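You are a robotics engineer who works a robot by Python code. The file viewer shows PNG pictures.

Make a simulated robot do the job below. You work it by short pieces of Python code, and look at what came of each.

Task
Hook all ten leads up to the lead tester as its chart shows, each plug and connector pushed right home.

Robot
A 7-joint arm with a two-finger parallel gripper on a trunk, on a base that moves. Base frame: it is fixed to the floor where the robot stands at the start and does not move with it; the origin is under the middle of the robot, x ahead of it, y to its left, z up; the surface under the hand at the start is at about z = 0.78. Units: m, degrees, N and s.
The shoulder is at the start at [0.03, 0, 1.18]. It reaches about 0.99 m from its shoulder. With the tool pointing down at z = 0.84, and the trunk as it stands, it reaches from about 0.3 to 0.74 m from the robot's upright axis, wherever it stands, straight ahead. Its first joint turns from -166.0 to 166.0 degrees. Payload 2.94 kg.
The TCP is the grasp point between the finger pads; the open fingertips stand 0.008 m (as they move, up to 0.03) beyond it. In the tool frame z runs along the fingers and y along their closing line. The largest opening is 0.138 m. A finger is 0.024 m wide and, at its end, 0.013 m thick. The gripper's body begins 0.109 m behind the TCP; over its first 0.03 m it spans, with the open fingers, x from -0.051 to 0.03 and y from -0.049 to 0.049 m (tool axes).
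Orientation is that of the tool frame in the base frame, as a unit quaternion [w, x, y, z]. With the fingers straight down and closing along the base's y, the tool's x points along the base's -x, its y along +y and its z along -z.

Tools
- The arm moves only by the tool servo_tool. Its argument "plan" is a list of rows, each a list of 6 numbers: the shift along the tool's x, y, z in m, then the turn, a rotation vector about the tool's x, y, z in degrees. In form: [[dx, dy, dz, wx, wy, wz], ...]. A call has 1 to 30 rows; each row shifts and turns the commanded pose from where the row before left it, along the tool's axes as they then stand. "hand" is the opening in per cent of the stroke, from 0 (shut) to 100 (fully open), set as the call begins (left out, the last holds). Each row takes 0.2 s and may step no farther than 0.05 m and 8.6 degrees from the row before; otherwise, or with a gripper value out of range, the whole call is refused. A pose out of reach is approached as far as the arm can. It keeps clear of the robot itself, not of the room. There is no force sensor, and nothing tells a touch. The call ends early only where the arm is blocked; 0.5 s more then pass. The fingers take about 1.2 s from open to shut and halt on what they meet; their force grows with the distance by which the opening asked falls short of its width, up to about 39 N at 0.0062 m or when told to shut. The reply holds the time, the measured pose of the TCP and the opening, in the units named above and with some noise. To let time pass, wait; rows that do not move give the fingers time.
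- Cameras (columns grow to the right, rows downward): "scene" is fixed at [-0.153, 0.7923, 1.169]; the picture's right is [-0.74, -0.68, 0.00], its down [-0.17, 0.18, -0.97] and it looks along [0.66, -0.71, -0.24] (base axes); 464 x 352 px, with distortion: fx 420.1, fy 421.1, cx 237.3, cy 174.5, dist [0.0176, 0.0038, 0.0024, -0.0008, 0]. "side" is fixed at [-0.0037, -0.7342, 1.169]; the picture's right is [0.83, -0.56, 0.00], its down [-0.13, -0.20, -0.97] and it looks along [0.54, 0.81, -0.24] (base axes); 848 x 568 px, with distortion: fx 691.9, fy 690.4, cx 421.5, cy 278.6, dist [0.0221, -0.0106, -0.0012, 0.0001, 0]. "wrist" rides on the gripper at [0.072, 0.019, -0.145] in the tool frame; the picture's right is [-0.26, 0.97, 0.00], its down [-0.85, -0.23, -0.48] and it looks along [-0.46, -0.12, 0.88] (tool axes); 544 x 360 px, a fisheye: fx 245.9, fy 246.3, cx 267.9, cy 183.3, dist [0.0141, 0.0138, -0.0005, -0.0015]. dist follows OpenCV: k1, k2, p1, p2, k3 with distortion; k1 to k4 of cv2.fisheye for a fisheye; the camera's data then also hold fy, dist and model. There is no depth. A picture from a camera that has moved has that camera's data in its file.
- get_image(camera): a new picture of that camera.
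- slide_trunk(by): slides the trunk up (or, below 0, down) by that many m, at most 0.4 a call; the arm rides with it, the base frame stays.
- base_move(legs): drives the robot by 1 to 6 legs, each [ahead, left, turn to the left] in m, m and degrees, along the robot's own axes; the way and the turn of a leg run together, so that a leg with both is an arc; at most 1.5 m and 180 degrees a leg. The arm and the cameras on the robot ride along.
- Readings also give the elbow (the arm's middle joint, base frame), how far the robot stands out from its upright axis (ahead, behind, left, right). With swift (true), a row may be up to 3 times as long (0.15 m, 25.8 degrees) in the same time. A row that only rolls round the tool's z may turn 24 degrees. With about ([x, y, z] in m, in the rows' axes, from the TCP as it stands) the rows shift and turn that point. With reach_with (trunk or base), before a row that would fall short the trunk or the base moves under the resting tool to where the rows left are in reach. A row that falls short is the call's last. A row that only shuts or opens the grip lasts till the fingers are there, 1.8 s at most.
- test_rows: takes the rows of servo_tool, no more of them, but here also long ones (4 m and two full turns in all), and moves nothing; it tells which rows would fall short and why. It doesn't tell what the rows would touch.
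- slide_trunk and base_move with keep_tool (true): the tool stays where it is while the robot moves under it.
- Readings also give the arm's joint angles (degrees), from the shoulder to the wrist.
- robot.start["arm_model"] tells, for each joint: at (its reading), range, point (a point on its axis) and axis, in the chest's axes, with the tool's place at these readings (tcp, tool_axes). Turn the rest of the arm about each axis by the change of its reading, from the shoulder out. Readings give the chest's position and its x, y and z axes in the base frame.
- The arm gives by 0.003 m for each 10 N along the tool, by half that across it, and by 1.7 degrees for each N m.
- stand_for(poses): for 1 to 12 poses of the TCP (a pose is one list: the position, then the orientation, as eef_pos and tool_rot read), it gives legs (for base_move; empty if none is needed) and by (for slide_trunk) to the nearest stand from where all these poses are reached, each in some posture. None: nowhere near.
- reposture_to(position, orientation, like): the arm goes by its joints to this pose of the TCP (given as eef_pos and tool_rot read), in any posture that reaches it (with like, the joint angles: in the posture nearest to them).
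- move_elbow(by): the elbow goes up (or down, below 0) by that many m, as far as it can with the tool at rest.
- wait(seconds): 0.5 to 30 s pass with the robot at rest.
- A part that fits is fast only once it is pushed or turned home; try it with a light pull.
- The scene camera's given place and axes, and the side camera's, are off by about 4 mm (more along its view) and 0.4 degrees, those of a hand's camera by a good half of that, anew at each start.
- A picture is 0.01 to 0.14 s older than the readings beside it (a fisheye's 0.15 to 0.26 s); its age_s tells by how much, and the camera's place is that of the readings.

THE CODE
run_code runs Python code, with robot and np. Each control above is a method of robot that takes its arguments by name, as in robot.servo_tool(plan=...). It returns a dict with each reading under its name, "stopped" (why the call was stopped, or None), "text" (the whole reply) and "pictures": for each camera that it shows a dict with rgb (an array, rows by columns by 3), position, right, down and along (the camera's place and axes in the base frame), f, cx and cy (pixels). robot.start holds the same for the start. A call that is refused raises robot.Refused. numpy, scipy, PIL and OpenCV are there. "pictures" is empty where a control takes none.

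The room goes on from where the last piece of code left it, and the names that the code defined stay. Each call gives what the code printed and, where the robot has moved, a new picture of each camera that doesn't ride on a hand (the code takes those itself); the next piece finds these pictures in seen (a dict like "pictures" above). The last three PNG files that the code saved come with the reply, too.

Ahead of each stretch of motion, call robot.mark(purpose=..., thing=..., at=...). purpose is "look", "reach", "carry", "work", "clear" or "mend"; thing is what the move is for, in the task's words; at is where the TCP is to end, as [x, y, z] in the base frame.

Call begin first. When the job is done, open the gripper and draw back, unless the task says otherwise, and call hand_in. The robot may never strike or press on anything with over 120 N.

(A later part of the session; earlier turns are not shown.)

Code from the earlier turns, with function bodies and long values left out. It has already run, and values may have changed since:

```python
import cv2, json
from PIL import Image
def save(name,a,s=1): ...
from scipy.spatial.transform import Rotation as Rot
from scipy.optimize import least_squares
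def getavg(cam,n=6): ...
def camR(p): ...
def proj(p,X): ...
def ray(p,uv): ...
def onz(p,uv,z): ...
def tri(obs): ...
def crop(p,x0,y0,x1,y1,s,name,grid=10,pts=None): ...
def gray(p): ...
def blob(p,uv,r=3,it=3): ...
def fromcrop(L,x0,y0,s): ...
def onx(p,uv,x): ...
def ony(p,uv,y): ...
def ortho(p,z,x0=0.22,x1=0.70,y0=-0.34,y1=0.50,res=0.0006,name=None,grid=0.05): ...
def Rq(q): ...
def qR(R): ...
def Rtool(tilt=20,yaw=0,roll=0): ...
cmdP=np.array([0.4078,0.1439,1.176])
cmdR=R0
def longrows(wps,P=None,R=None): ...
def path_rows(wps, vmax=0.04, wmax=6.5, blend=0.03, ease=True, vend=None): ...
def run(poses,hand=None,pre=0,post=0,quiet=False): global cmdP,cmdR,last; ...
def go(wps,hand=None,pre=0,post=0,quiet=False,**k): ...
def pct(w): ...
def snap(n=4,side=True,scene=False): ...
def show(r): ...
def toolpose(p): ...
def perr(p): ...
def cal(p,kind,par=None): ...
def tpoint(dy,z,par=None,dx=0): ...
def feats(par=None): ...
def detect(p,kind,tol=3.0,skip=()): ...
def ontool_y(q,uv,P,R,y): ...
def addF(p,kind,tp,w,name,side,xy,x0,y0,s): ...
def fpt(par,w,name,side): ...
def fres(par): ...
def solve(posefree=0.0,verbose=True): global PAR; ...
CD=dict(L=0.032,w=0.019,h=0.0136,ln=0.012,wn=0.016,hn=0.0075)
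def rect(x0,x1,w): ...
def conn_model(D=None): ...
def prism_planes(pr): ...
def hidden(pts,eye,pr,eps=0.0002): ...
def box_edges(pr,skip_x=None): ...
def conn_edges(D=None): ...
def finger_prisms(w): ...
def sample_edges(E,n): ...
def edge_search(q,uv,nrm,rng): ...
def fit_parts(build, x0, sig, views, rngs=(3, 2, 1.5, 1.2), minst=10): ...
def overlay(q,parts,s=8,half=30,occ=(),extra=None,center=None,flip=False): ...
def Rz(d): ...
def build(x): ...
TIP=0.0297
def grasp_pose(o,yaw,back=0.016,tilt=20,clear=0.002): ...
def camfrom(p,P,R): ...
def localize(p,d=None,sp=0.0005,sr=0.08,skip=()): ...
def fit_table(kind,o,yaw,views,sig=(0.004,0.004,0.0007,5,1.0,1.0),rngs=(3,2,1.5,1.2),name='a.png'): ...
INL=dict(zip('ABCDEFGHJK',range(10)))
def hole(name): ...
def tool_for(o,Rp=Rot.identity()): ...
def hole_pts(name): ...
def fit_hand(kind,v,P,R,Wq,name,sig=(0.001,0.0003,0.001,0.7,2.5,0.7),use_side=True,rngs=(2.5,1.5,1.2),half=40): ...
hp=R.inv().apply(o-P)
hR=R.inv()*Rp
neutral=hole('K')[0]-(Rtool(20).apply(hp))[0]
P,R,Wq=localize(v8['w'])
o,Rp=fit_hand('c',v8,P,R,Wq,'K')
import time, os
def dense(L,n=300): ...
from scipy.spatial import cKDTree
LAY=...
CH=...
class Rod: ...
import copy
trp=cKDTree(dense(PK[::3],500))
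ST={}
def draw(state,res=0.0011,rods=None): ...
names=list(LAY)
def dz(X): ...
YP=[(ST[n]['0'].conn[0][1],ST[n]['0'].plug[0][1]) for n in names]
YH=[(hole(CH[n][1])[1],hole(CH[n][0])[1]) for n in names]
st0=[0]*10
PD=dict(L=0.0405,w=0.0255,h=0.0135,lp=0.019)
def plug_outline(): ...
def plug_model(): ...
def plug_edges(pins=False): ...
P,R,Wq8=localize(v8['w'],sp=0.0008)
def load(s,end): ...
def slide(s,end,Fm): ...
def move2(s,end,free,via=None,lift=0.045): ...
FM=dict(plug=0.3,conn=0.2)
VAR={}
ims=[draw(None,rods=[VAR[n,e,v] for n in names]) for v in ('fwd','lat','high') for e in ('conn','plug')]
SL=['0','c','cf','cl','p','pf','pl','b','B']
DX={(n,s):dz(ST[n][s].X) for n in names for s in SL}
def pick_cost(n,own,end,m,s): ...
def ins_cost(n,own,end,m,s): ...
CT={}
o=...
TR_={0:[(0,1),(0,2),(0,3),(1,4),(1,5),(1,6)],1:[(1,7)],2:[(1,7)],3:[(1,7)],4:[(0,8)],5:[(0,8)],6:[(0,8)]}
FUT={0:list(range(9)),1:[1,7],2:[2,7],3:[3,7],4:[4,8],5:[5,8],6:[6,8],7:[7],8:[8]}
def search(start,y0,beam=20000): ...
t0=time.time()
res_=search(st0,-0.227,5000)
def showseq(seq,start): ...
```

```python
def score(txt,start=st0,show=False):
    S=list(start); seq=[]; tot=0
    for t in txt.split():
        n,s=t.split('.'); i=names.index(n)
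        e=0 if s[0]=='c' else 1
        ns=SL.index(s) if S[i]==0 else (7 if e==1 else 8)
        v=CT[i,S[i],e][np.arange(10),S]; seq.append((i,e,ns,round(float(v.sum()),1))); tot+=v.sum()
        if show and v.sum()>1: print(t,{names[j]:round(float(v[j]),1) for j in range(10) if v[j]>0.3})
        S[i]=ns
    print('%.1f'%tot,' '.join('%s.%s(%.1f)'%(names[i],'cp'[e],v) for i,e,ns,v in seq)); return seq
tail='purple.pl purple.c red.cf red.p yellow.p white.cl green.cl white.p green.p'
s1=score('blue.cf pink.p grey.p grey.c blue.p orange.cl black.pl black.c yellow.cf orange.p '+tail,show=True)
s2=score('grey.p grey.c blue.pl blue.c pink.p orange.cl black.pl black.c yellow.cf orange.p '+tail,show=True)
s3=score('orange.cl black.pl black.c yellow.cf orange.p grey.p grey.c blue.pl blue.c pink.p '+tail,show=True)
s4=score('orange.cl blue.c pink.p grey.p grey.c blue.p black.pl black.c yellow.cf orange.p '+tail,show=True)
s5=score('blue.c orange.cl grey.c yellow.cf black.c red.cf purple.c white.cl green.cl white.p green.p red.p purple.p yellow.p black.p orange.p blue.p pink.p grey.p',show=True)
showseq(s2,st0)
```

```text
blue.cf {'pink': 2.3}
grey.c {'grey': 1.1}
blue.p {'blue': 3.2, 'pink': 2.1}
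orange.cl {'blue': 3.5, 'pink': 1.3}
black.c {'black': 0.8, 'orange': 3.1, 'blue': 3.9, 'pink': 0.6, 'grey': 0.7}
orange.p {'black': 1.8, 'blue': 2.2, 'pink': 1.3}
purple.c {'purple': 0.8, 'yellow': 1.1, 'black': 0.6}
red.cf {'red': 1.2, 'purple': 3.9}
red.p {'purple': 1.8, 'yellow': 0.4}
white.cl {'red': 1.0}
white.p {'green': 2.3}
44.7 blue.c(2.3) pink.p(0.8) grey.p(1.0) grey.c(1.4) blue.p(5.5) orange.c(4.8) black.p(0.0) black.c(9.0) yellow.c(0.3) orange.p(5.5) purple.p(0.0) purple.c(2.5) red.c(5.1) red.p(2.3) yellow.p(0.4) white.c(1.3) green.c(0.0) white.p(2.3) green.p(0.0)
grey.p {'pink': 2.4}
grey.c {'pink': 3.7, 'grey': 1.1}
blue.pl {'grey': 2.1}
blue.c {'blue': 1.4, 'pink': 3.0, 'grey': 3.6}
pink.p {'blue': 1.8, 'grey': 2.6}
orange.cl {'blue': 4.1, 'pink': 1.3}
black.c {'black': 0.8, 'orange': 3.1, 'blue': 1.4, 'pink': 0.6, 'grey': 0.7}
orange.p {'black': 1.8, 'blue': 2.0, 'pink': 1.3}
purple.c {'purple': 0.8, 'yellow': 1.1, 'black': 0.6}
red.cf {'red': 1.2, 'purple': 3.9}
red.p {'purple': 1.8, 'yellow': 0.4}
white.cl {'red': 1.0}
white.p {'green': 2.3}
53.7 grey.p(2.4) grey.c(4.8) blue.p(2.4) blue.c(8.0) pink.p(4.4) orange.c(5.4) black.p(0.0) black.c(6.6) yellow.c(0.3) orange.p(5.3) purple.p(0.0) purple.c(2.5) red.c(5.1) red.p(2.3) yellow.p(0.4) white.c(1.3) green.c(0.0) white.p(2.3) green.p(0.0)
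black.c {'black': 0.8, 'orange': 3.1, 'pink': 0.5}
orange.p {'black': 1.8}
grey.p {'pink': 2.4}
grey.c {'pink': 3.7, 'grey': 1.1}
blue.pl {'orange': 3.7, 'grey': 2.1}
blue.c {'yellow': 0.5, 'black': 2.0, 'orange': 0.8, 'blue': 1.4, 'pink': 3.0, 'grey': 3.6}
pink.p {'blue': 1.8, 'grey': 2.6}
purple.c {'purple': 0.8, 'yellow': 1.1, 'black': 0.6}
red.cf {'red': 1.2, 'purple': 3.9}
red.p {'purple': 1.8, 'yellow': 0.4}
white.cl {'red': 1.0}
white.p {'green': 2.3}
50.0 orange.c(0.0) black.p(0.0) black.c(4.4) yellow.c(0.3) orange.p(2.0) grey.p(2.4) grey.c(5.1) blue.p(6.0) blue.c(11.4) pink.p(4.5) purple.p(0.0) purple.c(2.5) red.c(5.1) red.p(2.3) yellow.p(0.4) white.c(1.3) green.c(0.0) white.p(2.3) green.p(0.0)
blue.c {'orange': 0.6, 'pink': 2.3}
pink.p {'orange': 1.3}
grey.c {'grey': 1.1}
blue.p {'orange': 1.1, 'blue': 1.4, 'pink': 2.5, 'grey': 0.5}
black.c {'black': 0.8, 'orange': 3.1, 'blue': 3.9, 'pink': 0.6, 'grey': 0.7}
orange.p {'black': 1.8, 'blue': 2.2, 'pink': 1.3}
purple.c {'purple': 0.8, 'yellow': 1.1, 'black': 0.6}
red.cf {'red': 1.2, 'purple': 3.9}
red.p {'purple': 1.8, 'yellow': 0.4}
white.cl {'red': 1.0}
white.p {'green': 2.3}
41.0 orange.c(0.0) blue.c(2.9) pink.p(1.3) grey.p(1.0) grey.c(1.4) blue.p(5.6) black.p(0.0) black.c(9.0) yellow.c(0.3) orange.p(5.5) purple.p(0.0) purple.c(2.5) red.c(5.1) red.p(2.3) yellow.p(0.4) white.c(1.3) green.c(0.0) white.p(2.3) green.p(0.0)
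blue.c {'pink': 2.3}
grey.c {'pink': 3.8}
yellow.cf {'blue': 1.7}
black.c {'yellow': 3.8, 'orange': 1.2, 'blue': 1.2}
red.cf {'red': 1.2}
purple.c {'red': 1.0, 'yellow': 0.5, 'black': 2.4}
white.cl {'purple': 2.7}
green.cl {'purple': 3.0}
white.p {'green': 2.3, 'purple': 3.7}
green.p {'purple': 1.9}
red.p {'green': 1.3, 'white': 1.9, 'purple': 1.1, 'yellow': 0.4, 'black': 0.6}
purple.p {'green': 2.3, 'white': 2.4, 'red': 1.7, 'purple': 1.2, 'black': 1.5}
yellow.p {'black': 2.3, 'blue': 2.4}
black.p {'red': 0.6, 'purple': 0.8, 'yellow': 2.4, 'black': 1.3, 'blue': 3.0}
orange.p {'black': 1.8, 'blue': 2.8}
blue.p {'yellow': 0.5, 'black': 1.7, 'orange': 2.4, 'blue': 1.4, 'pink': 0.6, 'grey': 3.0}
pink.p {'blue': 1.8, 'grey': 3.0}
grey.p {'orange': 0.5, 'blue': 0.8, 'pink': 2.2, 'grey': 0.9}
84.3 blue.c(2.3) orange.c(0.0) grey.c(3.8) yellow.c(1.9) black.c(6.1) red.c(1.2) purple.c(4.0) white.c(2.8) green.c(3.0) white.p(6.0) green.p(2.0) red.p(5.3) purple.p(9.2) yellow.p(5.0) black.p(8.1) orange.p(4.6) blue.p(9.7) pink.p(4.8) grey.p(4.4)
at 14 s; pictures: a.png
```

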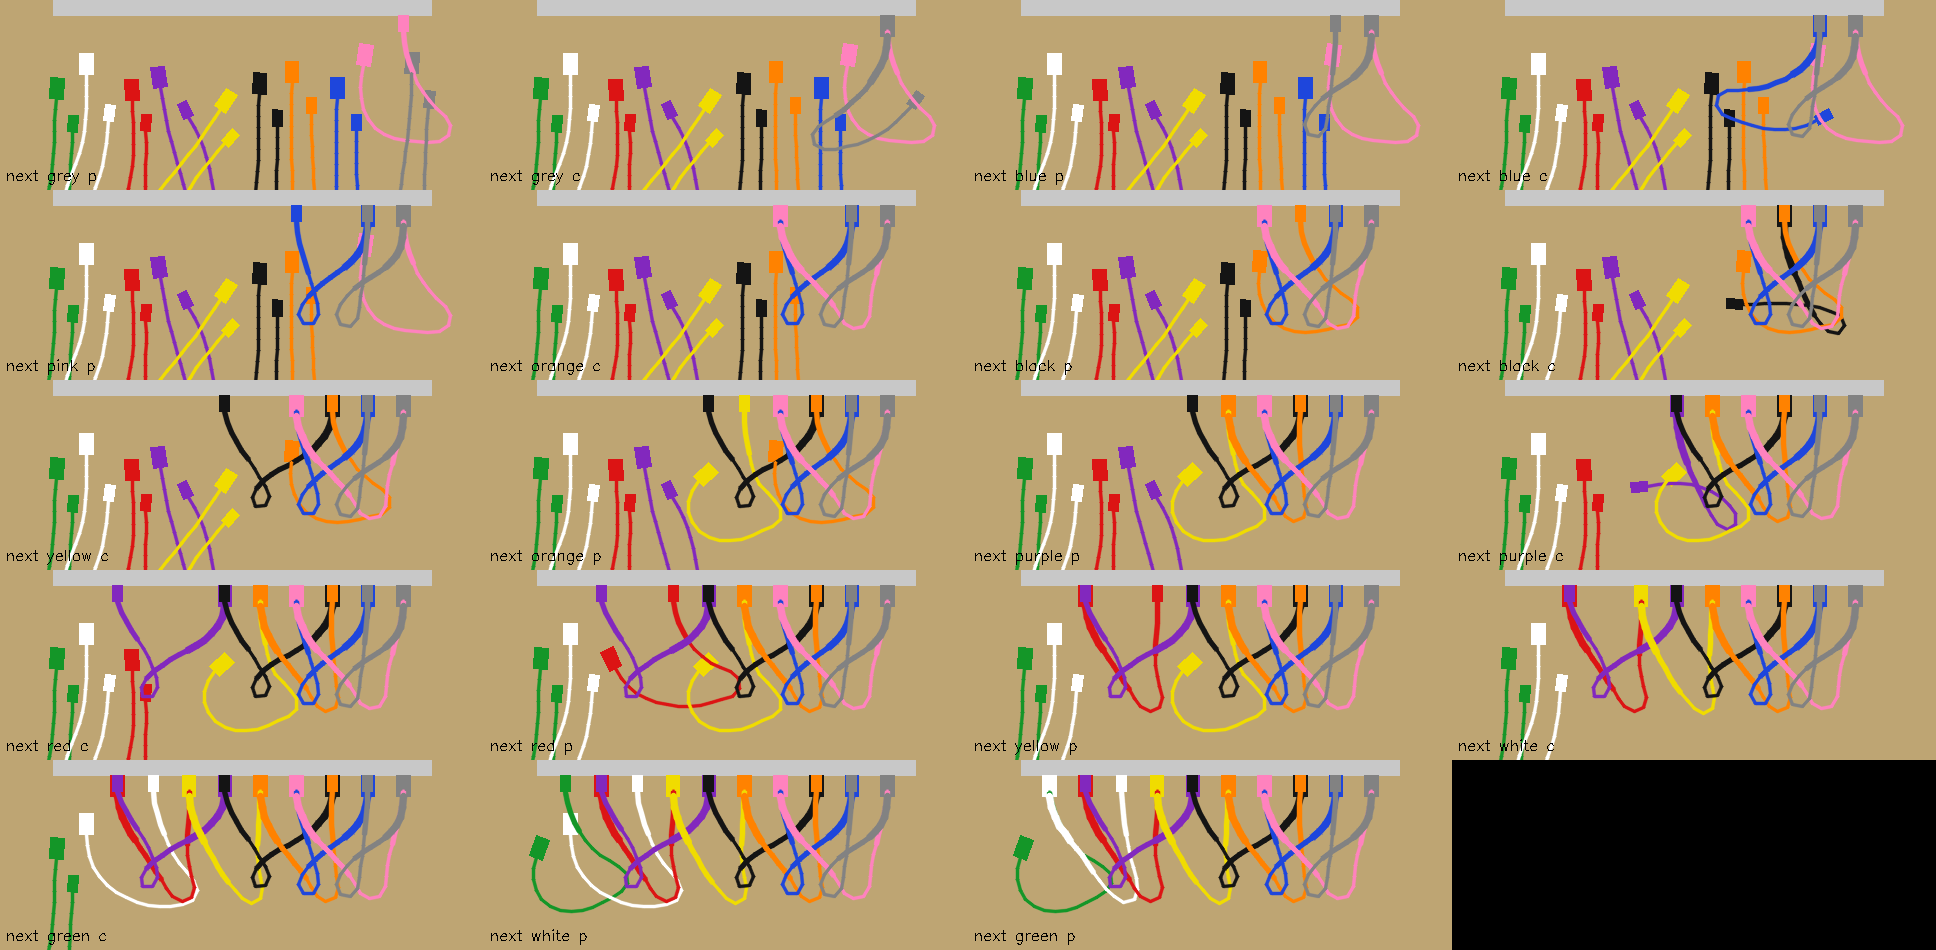

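```python
def L3(v): return [round(float(a),4) for a in v]
def release(thing,w=0.030,up=0.035):
    tg=cmdP+cmdR.apply([0,0,-up])
    robot.mark(purpose='clear',thing=thing,at=L3(tg))
    go([(tg,cmdR)],hand=pct(w),pre=1,vmax=0.03)
def look(n=5,scene=False,skip=()):
    global V,P,R,Wq,Sq
    V=snap(n,scene=scene); P,R,Wq=localize(V['w'],sp=0.0008,sr=0.1,skip=skip); Sq=cal(V['s'],'s'); return V
def wsave(s=2.5): save('w.png',V['w']['rgb'][::-1,::-1].copy(),s)
def foot(q,G,GR,w,z=None):
    # outline of the finger tips at the grasp
    pts=[]
    for s in (1,-1):
        c=[(-.012,s*w/2),(.012,s*w/2),(.012,s*(w/2+.013)),(-.012,s*(w/2+.013)),(-.012,s*w/2)]
        for a,b in zip(c[:-1],c[1:]):
            for t in np.linspace(0,1,8,endpoint=False): pts.append([a[0]+(b[0]-a[0])*t,a[1]+(b[1]-a[1])*t,TIP])
    return G+GR.apply(np.array(pts))
def check_part(kind,o,yaw,w,use=('w','s'),back=0.016,tilt=20,half=45,**k):
    occ=[(P,R,finger_prisms(last['opening']))]
    views=[({'w':Wq,'s':Sq,'c':cal(V['c'],'c') if 'c' in V else None}[u],occ,1) for u in use]
    x=fit_table(kind,o,yaw,views,name=None,**k)
    E,M=(conn_edges(),conn_model()) if kind=='c' else (plug_edges(),plug_model())
    G,GR=grasp_pose(x[:2],x[3],back,tilt); b=[(x[:3],Rot.from_euler('ZYX',x[3:6],degrees=True),E,M)]
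    Image.fromarray(np.hstack([overlay(q,b,7,half,occ,foot(q,G,GR,w),flip=q['model']=='fisheye') for q,occ,_ in views])).save('a.png')
    return x
release('pink connector')
G,GR=grasp_pose([0.5197,-0.0506],1.4)
robot.mark(purpose='reach',thing='orange connector',at=L3(G))
go([([0.57,-0.14,0.895],GR),(G+[0,-0.005,0.06],GR),(G+[0,0,0.028],GR)],post=2)
look(); x=check_part('c',[0.5197,-0.0506],1.4,0.03); wsave()
```

```text
t 15.8 n=4 cmd [ 0.6287 -0.2274  0.8949] err mm [ 0.1 -0.5  1. ] rot [-0.02 -0.04  0.11] open 30.0 
t 17.9 n=10 cmd [ 0.4935 -0.0512  0.842 ] err mm [ 2.4 -0.3  0.8] rot [ 0.1  -0.03  0.01] open 30.0 
loc [4, 5, 6, 7, 21, 22, 23, 24, 27] shift [ 0.3  -0.8  -0.33] [-0.09  0.03 -0.03] rms 0.03 | true-cmd [ 0.63 -0.47 -0.45] [-0.17 -0.03  0.11]
part [ 0.5197 -0.0508  0.7861] yaw,pitch,roll [ 1.2 -0.6 -0.5] med 0.16 280
at 18 s; pictures: scene, side, a.png, w.png
```

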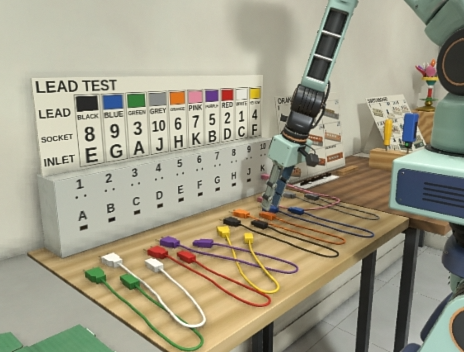

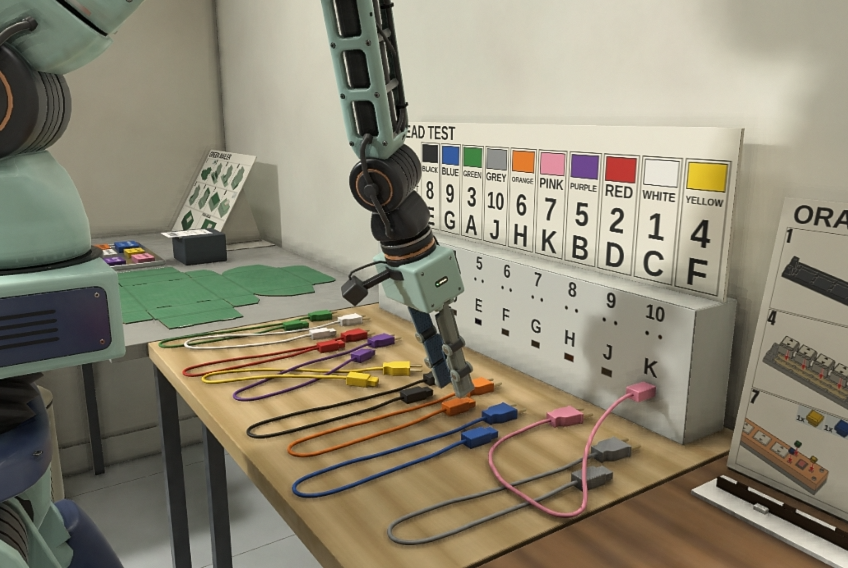

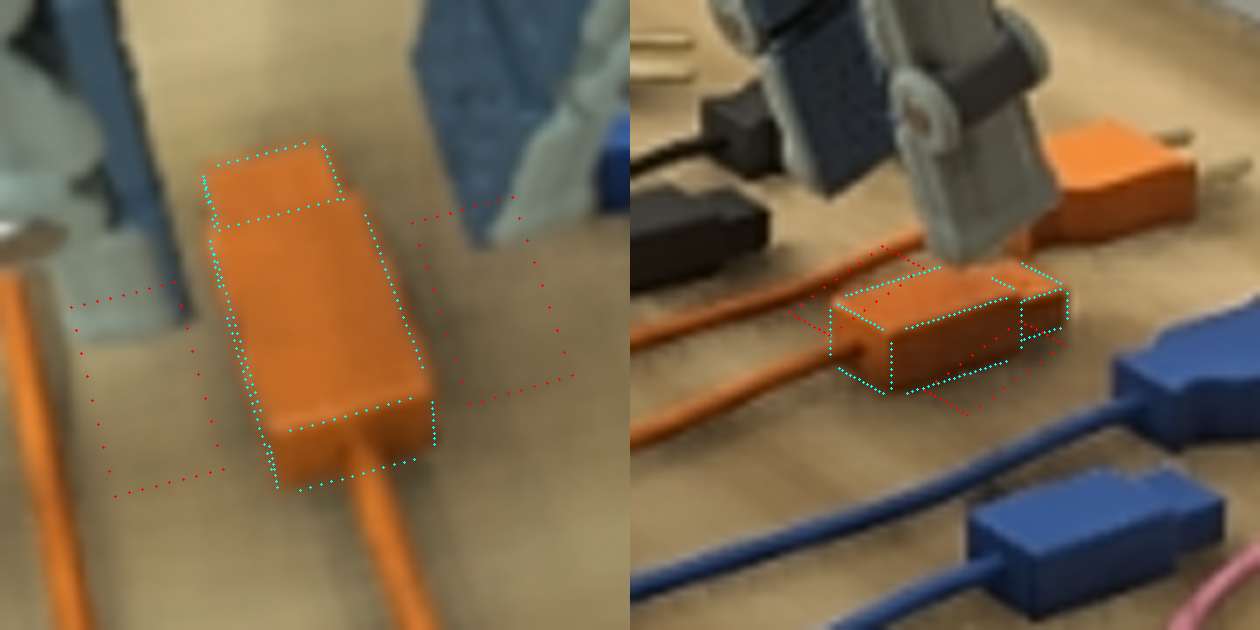

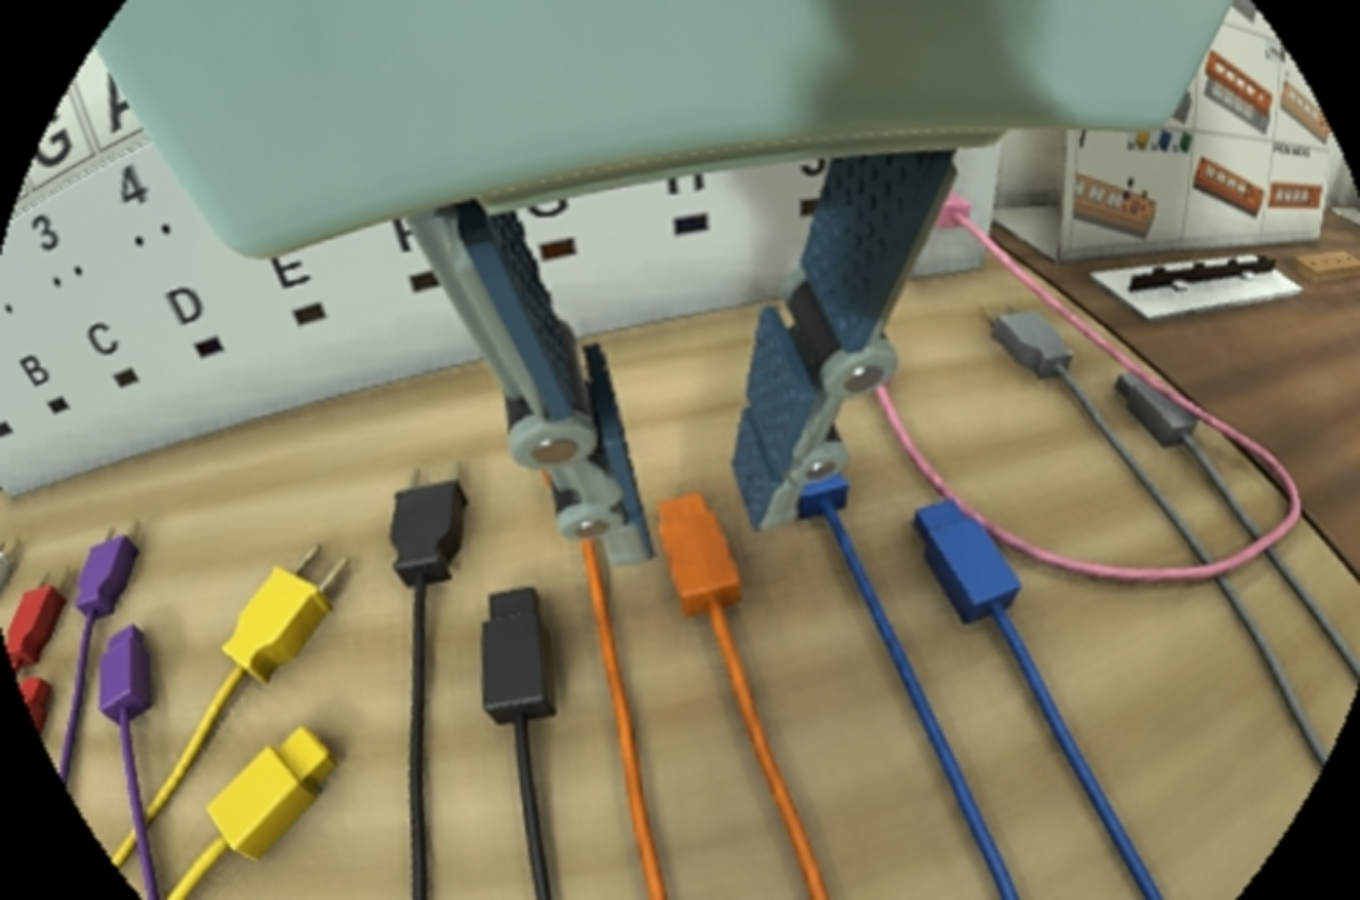

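```python
def grab(kind,x,back=0.016,tilt=20,clear=0.002,via=(),comp=0.5):
    global hp,hR,G,GR
    G,GR=grasp_pose(x[:2],x[3],back,tilt,clear)
    e=(P-cmdP)*comp; e[2]=0
    go(list(via)+[(G-e,GR)],vmax=0.02,blend=0.008)
    run([],hand=0,pre=1)
    look(4)
    hp=R.inv().apply(x[:3]-P); hp[1]=0; hR=Rtool(tilt).inv()
    print('hp',hp)
def carry(kind,name,thing,via,gap=0.006,use_side=True,**k):
    global o,Rp,hp,hR
    ln=CD['ln'] if kind=='c' else PD['lp']
    Tp,TR=tool_for(hole(name)-[ln+gap,0,0])
    robot.mark(purpose='carry',thing=thing,at=L3(Tp))
    go(via(Tp,TR)+[(Tp-[0.02,0,0],TR),(Tp,TR)],post=2,**k)
    look(6); o,Rp=fit_hand(kind,V,P,R,Wq,name,use_side=use_side); wsave()
grab('c',x)
carry('c','H','orange connector to inlet H',lambda Tp,TR:[(cmdP+[0.005,0,0.04],cmdR),(np.array([cmdP[0]+0.04,Tp[1],Tp[2]]),TR)])
```

```text
t 19.1 n=4 cmd [ 0.4932 -0.0511  0.814 ] err mm [ 0.3 -0.4  0.2] rot [ 0.07 -0.04 -0.24] open 30.0 
t 19.8 n=1 cmd [ 0.4932 -0.0511  0.814 ] err mm [ 0.3 -0.4  0.2] rot [ 0.07 -0.04 -0.24] open 20.4 
loc [4, 5, 6, 7, 21, 22, 23] shift [-0.04 -0.21 -0.93] [-0.01  0.07  0.03] rms 0.04 | true-cmd [ 0.29 -0.68  0.62] [ 0.04  0.   -0.14]
hp [-0.0149  0.      0.0358]
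t 21.7 n=9 cmd [ 0.6258 -0.0912  0.8627] err mm [-1.9 -2.8  0.4] rot [-0.11 -0.15 -0.02] open 20.4 
loc [8, 9, 10, 11, 12, 13, 14, 15, 18, 19, 23, 24, 25, 26] shift [-1.31 -0.59  0.72] [ 0.1   0.13 -0.01] rms 0.07 | true-cmd [-0.91 -2.25  0.06] [-0.08  0.07 -0.05]
inhand change [-0.13 -0.06  0.27] [ 0.19  1.54 -0.03] med 0.12 94 | tip-hole mm [-7.09 -2.35 -0.06] ypr [ 0.14  1.61 -0.11]
at 22 s; pictures: scene, side, a.png, w.png
```

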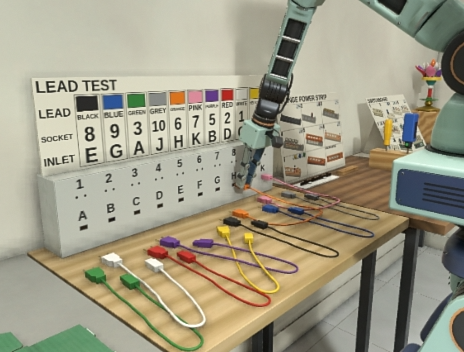

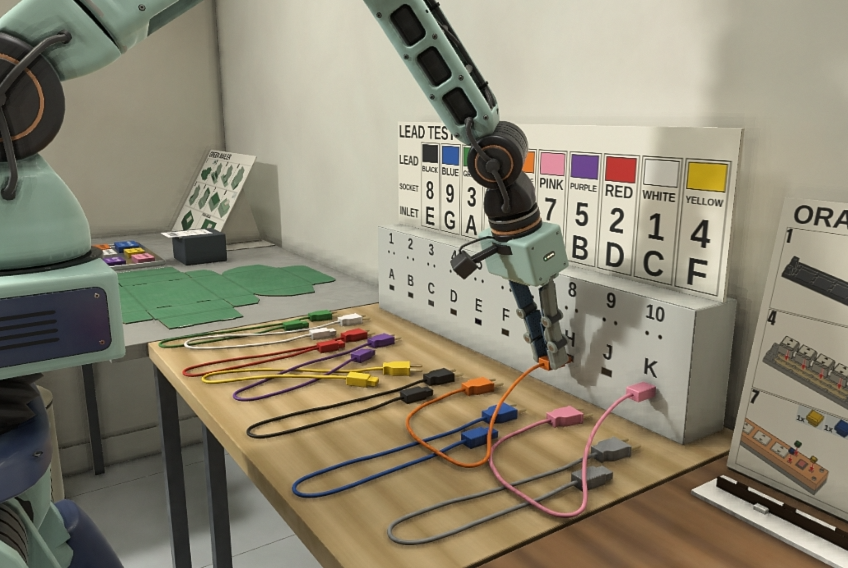

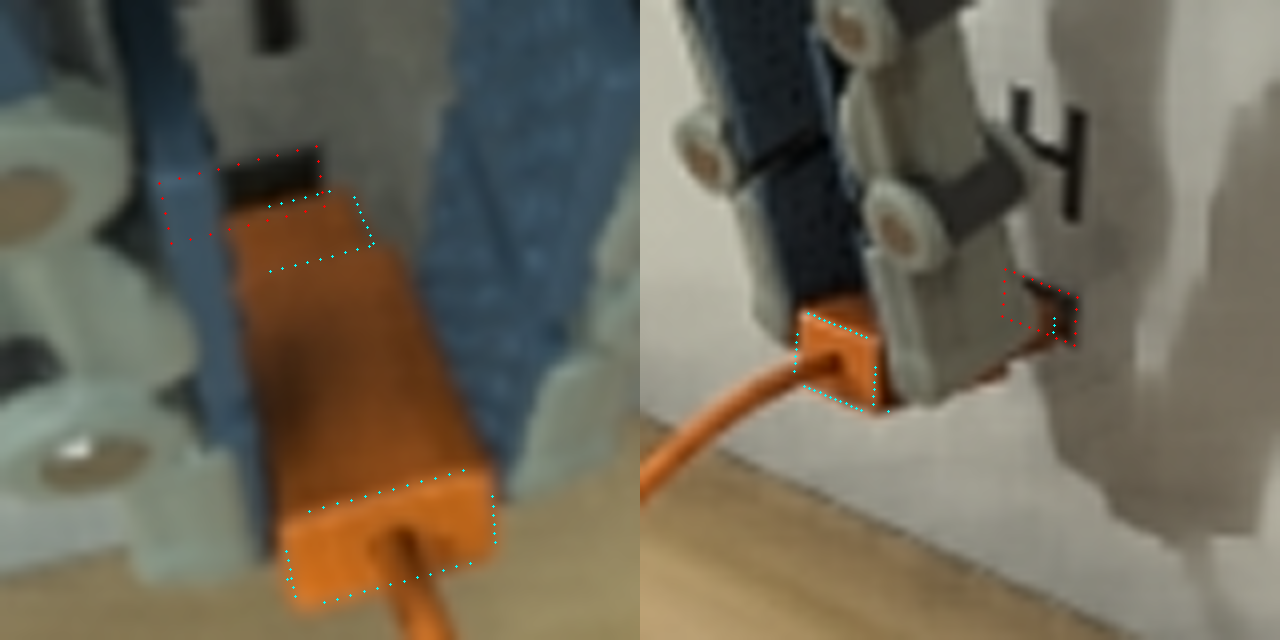

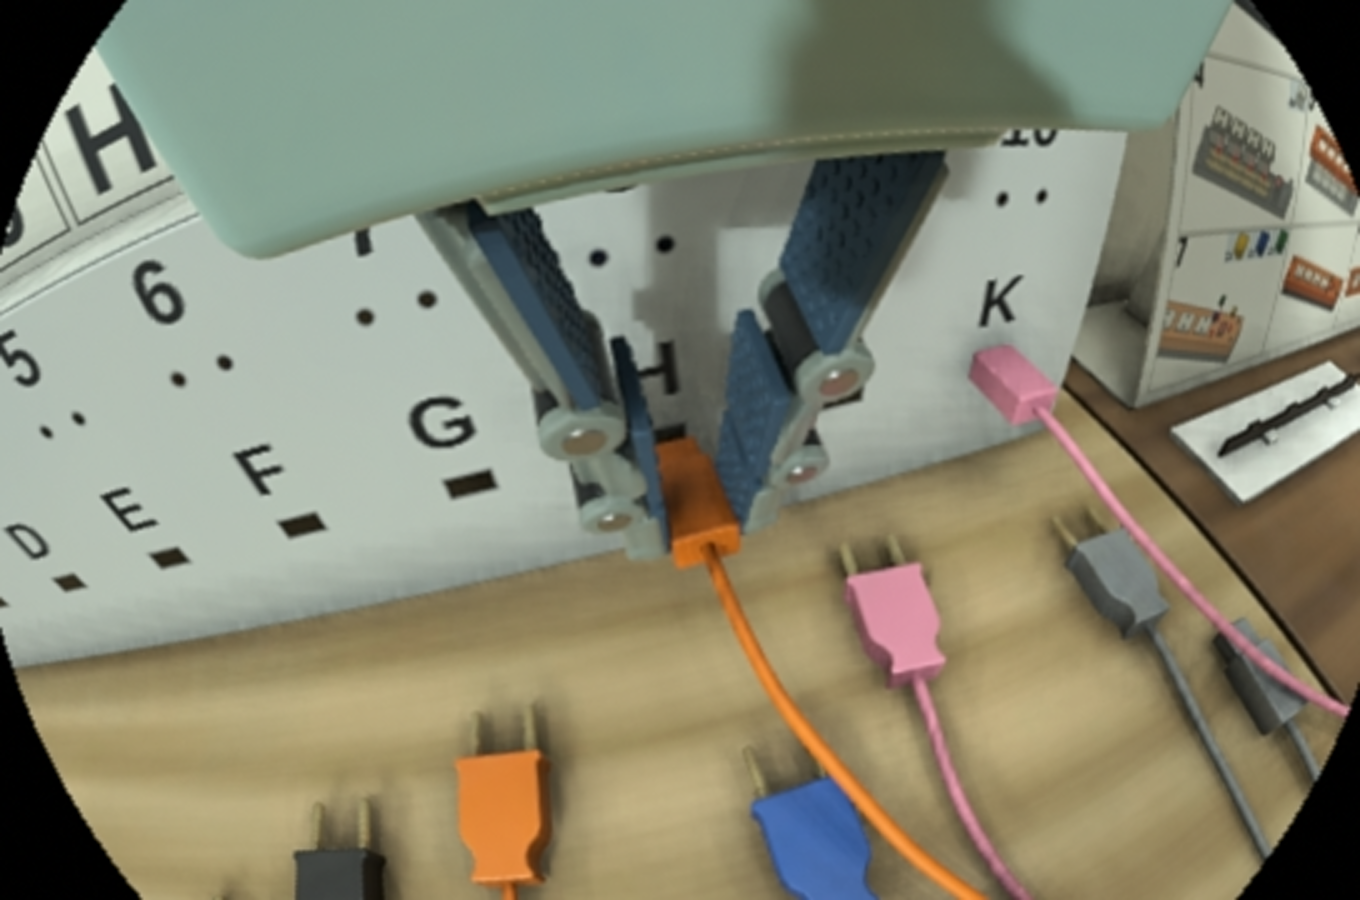

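```python
def tipof(kind): return o+Rp.apply([CD['ln'] if kind=='c' else PD['lp'],0,0])
def align(kind,name,gap=0.0025,rot=0.7,use_side=True):
    global o,Rp,hp,hR
    hp=R.inv().apply(o-P); hR=R.inv()*Rp
    tip=tipof(kind); dR=Rot.from_rotvec(-Rp.as_rotvec()*rot)
    d=hole(name)-[gap,0,0]-tip
    newP=cmdP+d+(dR.apply(P-tip)-(P-tip)); newR=dR*cmdR
    run([(newP,newR)],post=2)
    look(6); o,Rp=fit_hand(kind,V,P,R,Wq,name,use_side=use_side)
align('c','H')
```

```text
t 22.5 n=3 cmd [ 0.6298 -0.0888  0.862 ] err mm [-0.2 -1.4  1.1] rot [ 0.28 -0.07  0.05] open 20.4 
loc [18, 19] shift [ 0.02  0.78 -1.73] [0.01 0.01 0.  ] rms 0.09 | true-cmd [ 0.04 -1.75  0.65] [ 0.17 -0.03  0.1 ]
inhand change [ 0.9   0.13 -0.93] [-0.2  -0.62 -0.28] med 0.21 95 | tip-hole mm [-0.6   0.81 -0.13] ypr [-0.01 -0.24 -0.07]
at 23 s; pictures: scene, side, a.png
```

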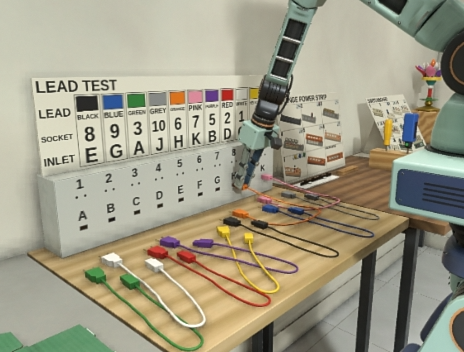

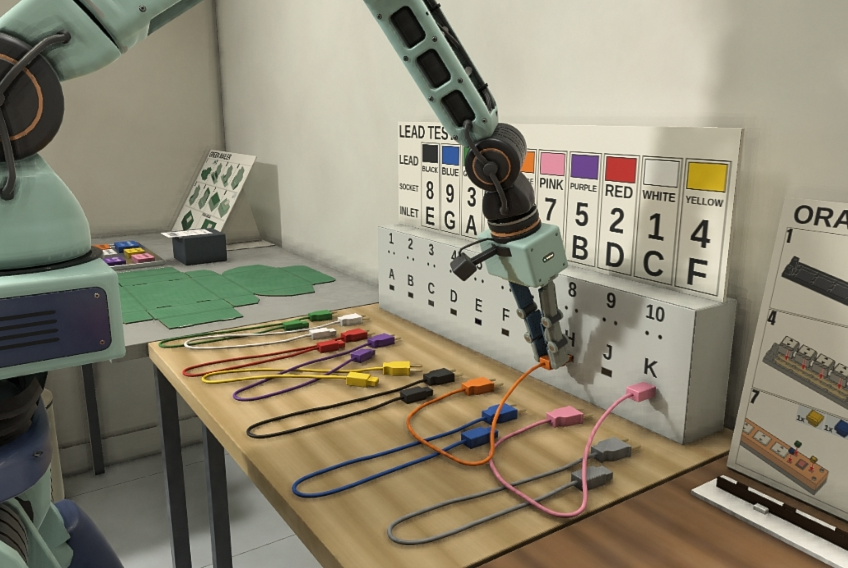

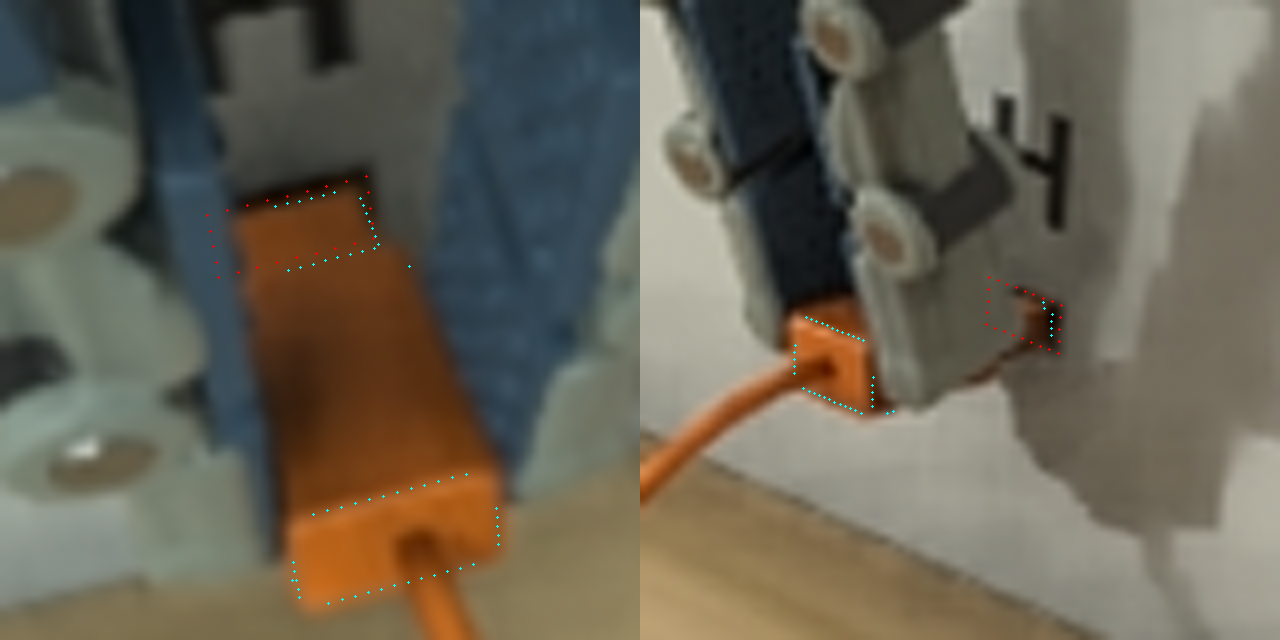

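```python
def detect2(p,q,tol=2.0,coarse=0,skip=()):
    F=feats(); uv=proj(q,F); g=gray(p); out={}; H,W=g.shape
    if coarse:
        dog=cv2.GaussianBlur(g,(0,0),5)-cv2.GaussianBlur(g,(0,0),1.5); best=None
        ok=(uv[:,0]>15)&(uv[:,0]<W-15)&(uv[:,1]>15)&(uv[:,1]<H-15)
        for du in range(-coarse,coarse+1):
            for dv in range(-coarse,coarse+1):
                s=np.clip(dog[np.round(uv[ok,1]+dv).astype(int),np.round(uv[ok,0]+du).astype(int)],-5,60).sum()
                if best is None or s>best[0]: best=(s,du,dv)
        sh=np.array(best[1:])
    else: sh=np.zeros(2)
    for i in range(30):
        if i in skip: continue
        if i<20: sz=max(np.linalg.norm(proj(q,F[i]+d_)[0]-uv[i]) for d_ in ([0,0.0026,0],[0,0,0.0026]))
        else: sz=max(np.linalg.norm(proj(q,F[i]+[0,0.009,s*0.004])[0]-uv[i]) for s in (1,-1))
        r=sz+1.8; m=int(r+tol+4); u,v=uv[i]+sh
        if not(m<u<W-m and m<v<H-m): continue
        try: b=blob(p,(u,v),r+1,3); b=blob(p,b,r,2)
        except Exception: continue
        if not np.all(np.isfinite(b)) or np.linalg.norm(b-[u,v])>tol: continue
        an=np.linspace(0,2*np.pi,24,endpoint=False)
        ring=cv2.remap(g,(b[0]+(r+.3)*np.cos(an)).astype(np.float32)[None],(b[1]+(r+.3)*np.sin(an)).astype(np.float32)[None],cv2.INTER_LINEAR)[0]
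        c=g[int(round(b[1])),int(round(b[0]))]
        if np.median(ring)<60 or ring.min()<0.8*np.median(ring) or c>0.8*np.median(ring): continue
        out[i]=b
    return out
DONE={'K'}
def localize(p,sp=0.0008,sr=0.1,skip=()):
    skip=set(skip)|{20+INL[k] for k in DONE if isinstance(k,str)}|{2*(k-1)+j for k in DONE if not isinstance(k,str) for j in (0,1)}
    P0,Rr=toolpose(p); F=feats(); x=np.zeros(6)
    for it in range(2):
        d=detect2(p,camfrom(p,P0+x[:3],Rot.from_rotvec(x[3:])*Rr),tol=(2.8,1.2)[it],coarse=(5,0)[it],skip=skip); idx=list(d)
        def res(x):
            q=camfrom(p,P0+x[:3],Rot.from_rotvec(x[3:])*Rr)
            e=((proj(q,F[idx])-np.array([d[i] for i in idx]))/0.15).ravel() if idx else np.zeros(0)
            return np.r_[e,x[:3]/sp,x[3:]/np.radians(sr)]
        s=least_squares(res,x,x_scale=0.001,loss='soft_l1'); x=s.x
    P,R=P0+x[:3],Rot.from_rotvec(x[3:])*Rr
    print('loc n=%d'%len(idx),'shift',np.round(x[:3]*1000,2),'rms %.2f'%(np.sqrt(np.mean(s.fun[:-6]**2))*.15 if idx else -1),'| true-cmd',np.round((P-cmdP)*1000,2),np.round((R*cmdR.inv()).as_rotvec(degrees=True),2))
    return P,R,camfrom(p,P,R)
P,R,Wq=localize(V['w']); o,Rp=fit_hand('c',V,P,R,Wq,'H')
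```

```text
loc n=14 shift [-1.32  1.67 -1.88] rms 0.07 | true-cmd [-1.3  -0.87  0.5 ] [-0.19  0.36  0.09]
inhand change [ 0.83  0.06 -0.8 ] [ 0.31 -0.41 -0.04] med 0.14 95 | tip-hole mm [-2.2   1.55 -0.46] ypr [ 0.5   0.36 -0.18]
at 23 s; pictures: a.png
```

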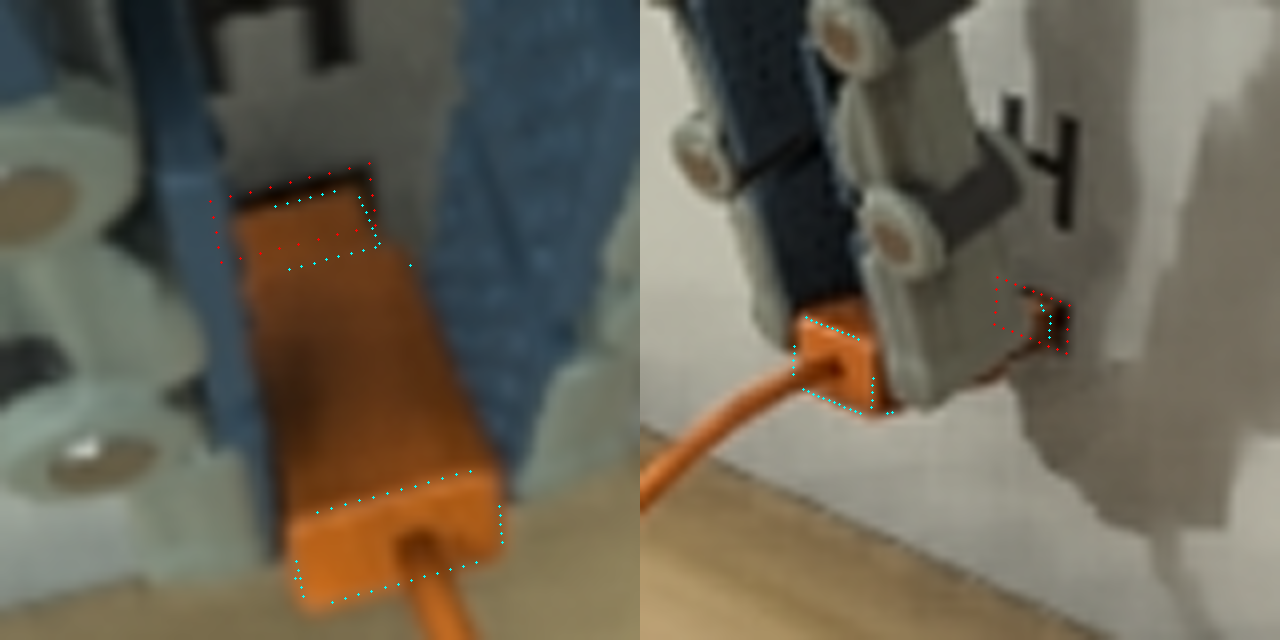

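```python
for i in range(2):
    last=robot.wait(seconds=0.6); print(last['t'],show(last),last['joint angles'])
    look(6); o,Rp=fit_hand('c',V,P,R,Wq,'H')
```

```text
23.1 (array([-0.3, -0.9,  1.3]), array([ 0.28, -0.07,  0.05]), 0.0204) [1.4, 49.1, -11.8, 98.9, 47.2, 16.3, -51.3]
loc n=14 shift [-0.6   0.37 -2.06] rms 0.06 | true-cmd [-0.69 -1.72  0.5 ] [0.15 0.02 0.08]
inhand change [ 0.39  0.04 -0.63] [ 0.09  0.01 -0.1 ] med 0.11 98 | tip-hole mm [-1.86  0.8  -0.16] ypr [0.27 0.44 0.09]
23.7 (array([-0.3, -0.9,  1.3]), array([ 0.28, -0.07,  0.05]), 0.0204) [1.4, 49.1, -11.8, 98.9, 47.2, 16.3, -51.3]
loc n=14 shift [-0.6   0.4  -2.04] rms 0.06 | true-cmd [-0.71 -1.68  0.5 ] [0.15 0.03 0.08]
inhand change [ 0.48  0.06 -0.7 ] [ 0.14  0.02 -0.12] med 0.12 98 | tip-hole mm [-1.8   0.86 -0.23] ypr [0.32 0.46 0.07]
at 24 s; pictures: scene, side, a.png
```

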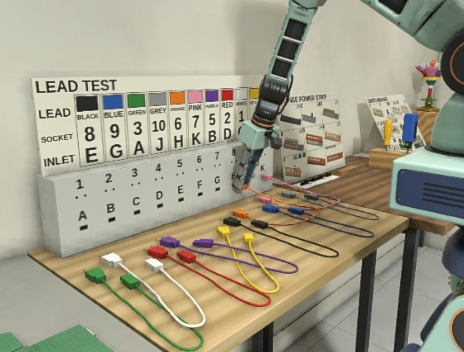

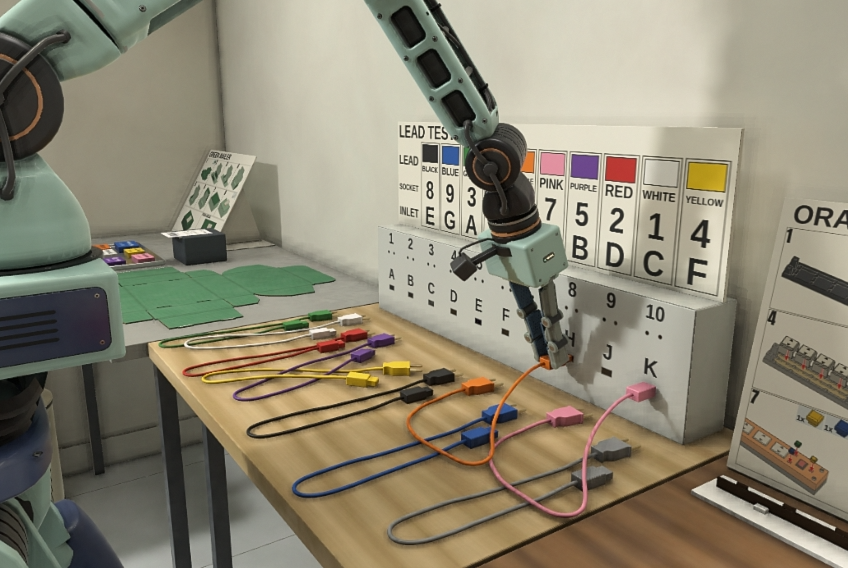

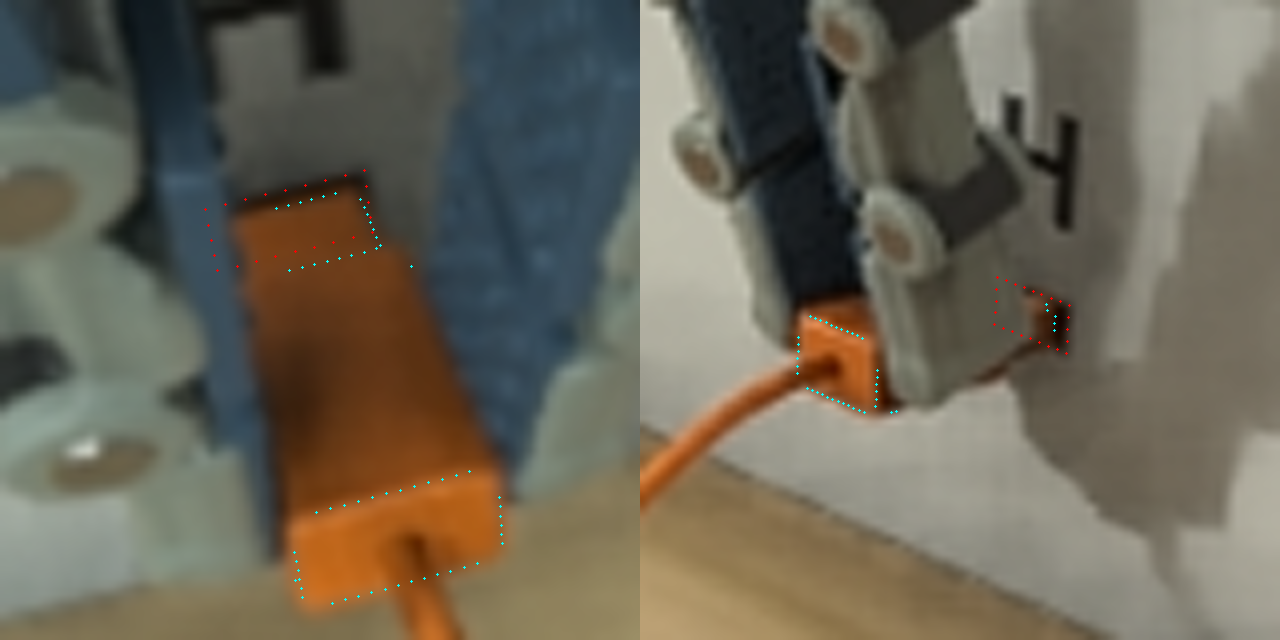

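```python
def enter(kind,name,depth=0.0045,gain=0.9,use_side=True):
    global o,Rp,hp,hR
    hp=R.inv().apply(o-P); hR=R.inv()*Rp
    e=tipof(kind)-hole(name); p0=cmdP-np.array([0,e[1],e[2]])*gain; D=depth-e[0]
    xs=[max(-e[0]-0.002,0.0003)]; n=int(np.ceil((D-xs[0])/0.003)); xs+=list(np.linspace(xs[0],D,n+1)[1:])
    run([(p0+[d_,0,0],cmdR) for d_ in xs],post=1)
    look(4); o,Rp=fit_hand(kind,V,P,R,Wq,name,use_side=use_side,sig=(0.0005,0.0002,0.0005,0.5,1.5,0.5))
    return (tipof(kind)-hole(name))[0]
def home(kind,name,thing,over=0.009,use_side=True):
    global o,Rp,neutral
    neutral=hole(name)[0]-(cmdR.apply(hp))[0]
    p0=cmdP.copy(); D=neutral+over-p0[0]; n=int(np.ceil(D/0.0045))
    run([(p0+[d_,0,0],cmdR) for d_ in np.linspace(0,D,n+1)[1:]],post=1)
    look(4); o,Rp=fit_hand(kind,V,P,R,Wq,name,use_side=use_side,sig=(0.0007,0.0002,0.0007,0.5,2,0.5))
    g=(hole(name)[0]-o[0])*1000; print('pressed: gap %.2f'%g); return g
def pull(kind,name,thing,d=0.002,use_side=True):
    global o,Rp
    p0=cmdP.copy(); nt=P[0]
    robot.mark(purpose='work',thing='light pull on the '+thing,at=L3([nt-d,p0[1],p0[2]]))
    run([(np.array([xx,p0[1],p0[2]]),cmdR) for xx in ((p0[0]+nt)/2,nt,nt-d)],post=2)
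    look(4); o,Rp=fit_hand(kind,V,P,R,Wq,name,use_side=use_side,sig=(0.0007,0.0002,0.0007,0.5,2,0.5))
    g=(hole(name)[0]-o[0])*1000; print('pulled: gap %.2f'%g,'moved back %.2f'%((nt-P[0])*1000)); return g
def insert(kind,name,thing,depth=0.0045,over=0.009,use_side=True,gain=0.9):
    robot.mark(purpose='work',thing='push the %s into %s %s'%(thing,'inlet' if kind=='c' else 'socket',name),at=L3(tool_for(hole(name))[0]))
    d=enter(kind,name,depth,gain,use_side)
    if d<0.0012: print('NOT ENTERED',d); return False
    g=home(kind,name,thing,over,use_side)
    if g>0.9: print('NOT HOME'); return False
    g=pull(kind,name,thing,use_side=use_side)
    DONE.add(name); wsave(); return True
insert('c','H','orange connector')
```

```text
t 24.7 n=4 cmd [ 0.6361 -0.0896  0.8622] err mm [-2.9 -1.8  0.4] rot [ 0.19  0.15 -0.08] open 19.6 
loc n=14 shift [-2.59 -0.87 -1.13] rms 0.07 | true-cmd [-3.73 -1.15 -0.23] [ 0.13  0.22 -0.03]
inhand change [-0.22 -0.02 -0.42] [ 0.05  1.17 -0.02] med 0.18 95 | tip-hole mm [ 1.16  0.52 -1.55] ypr [0.25 1.83 0.04]
NOT ENTERED 0.0011595840781751798
at 25 s; pictures: scene, side, a.png
```

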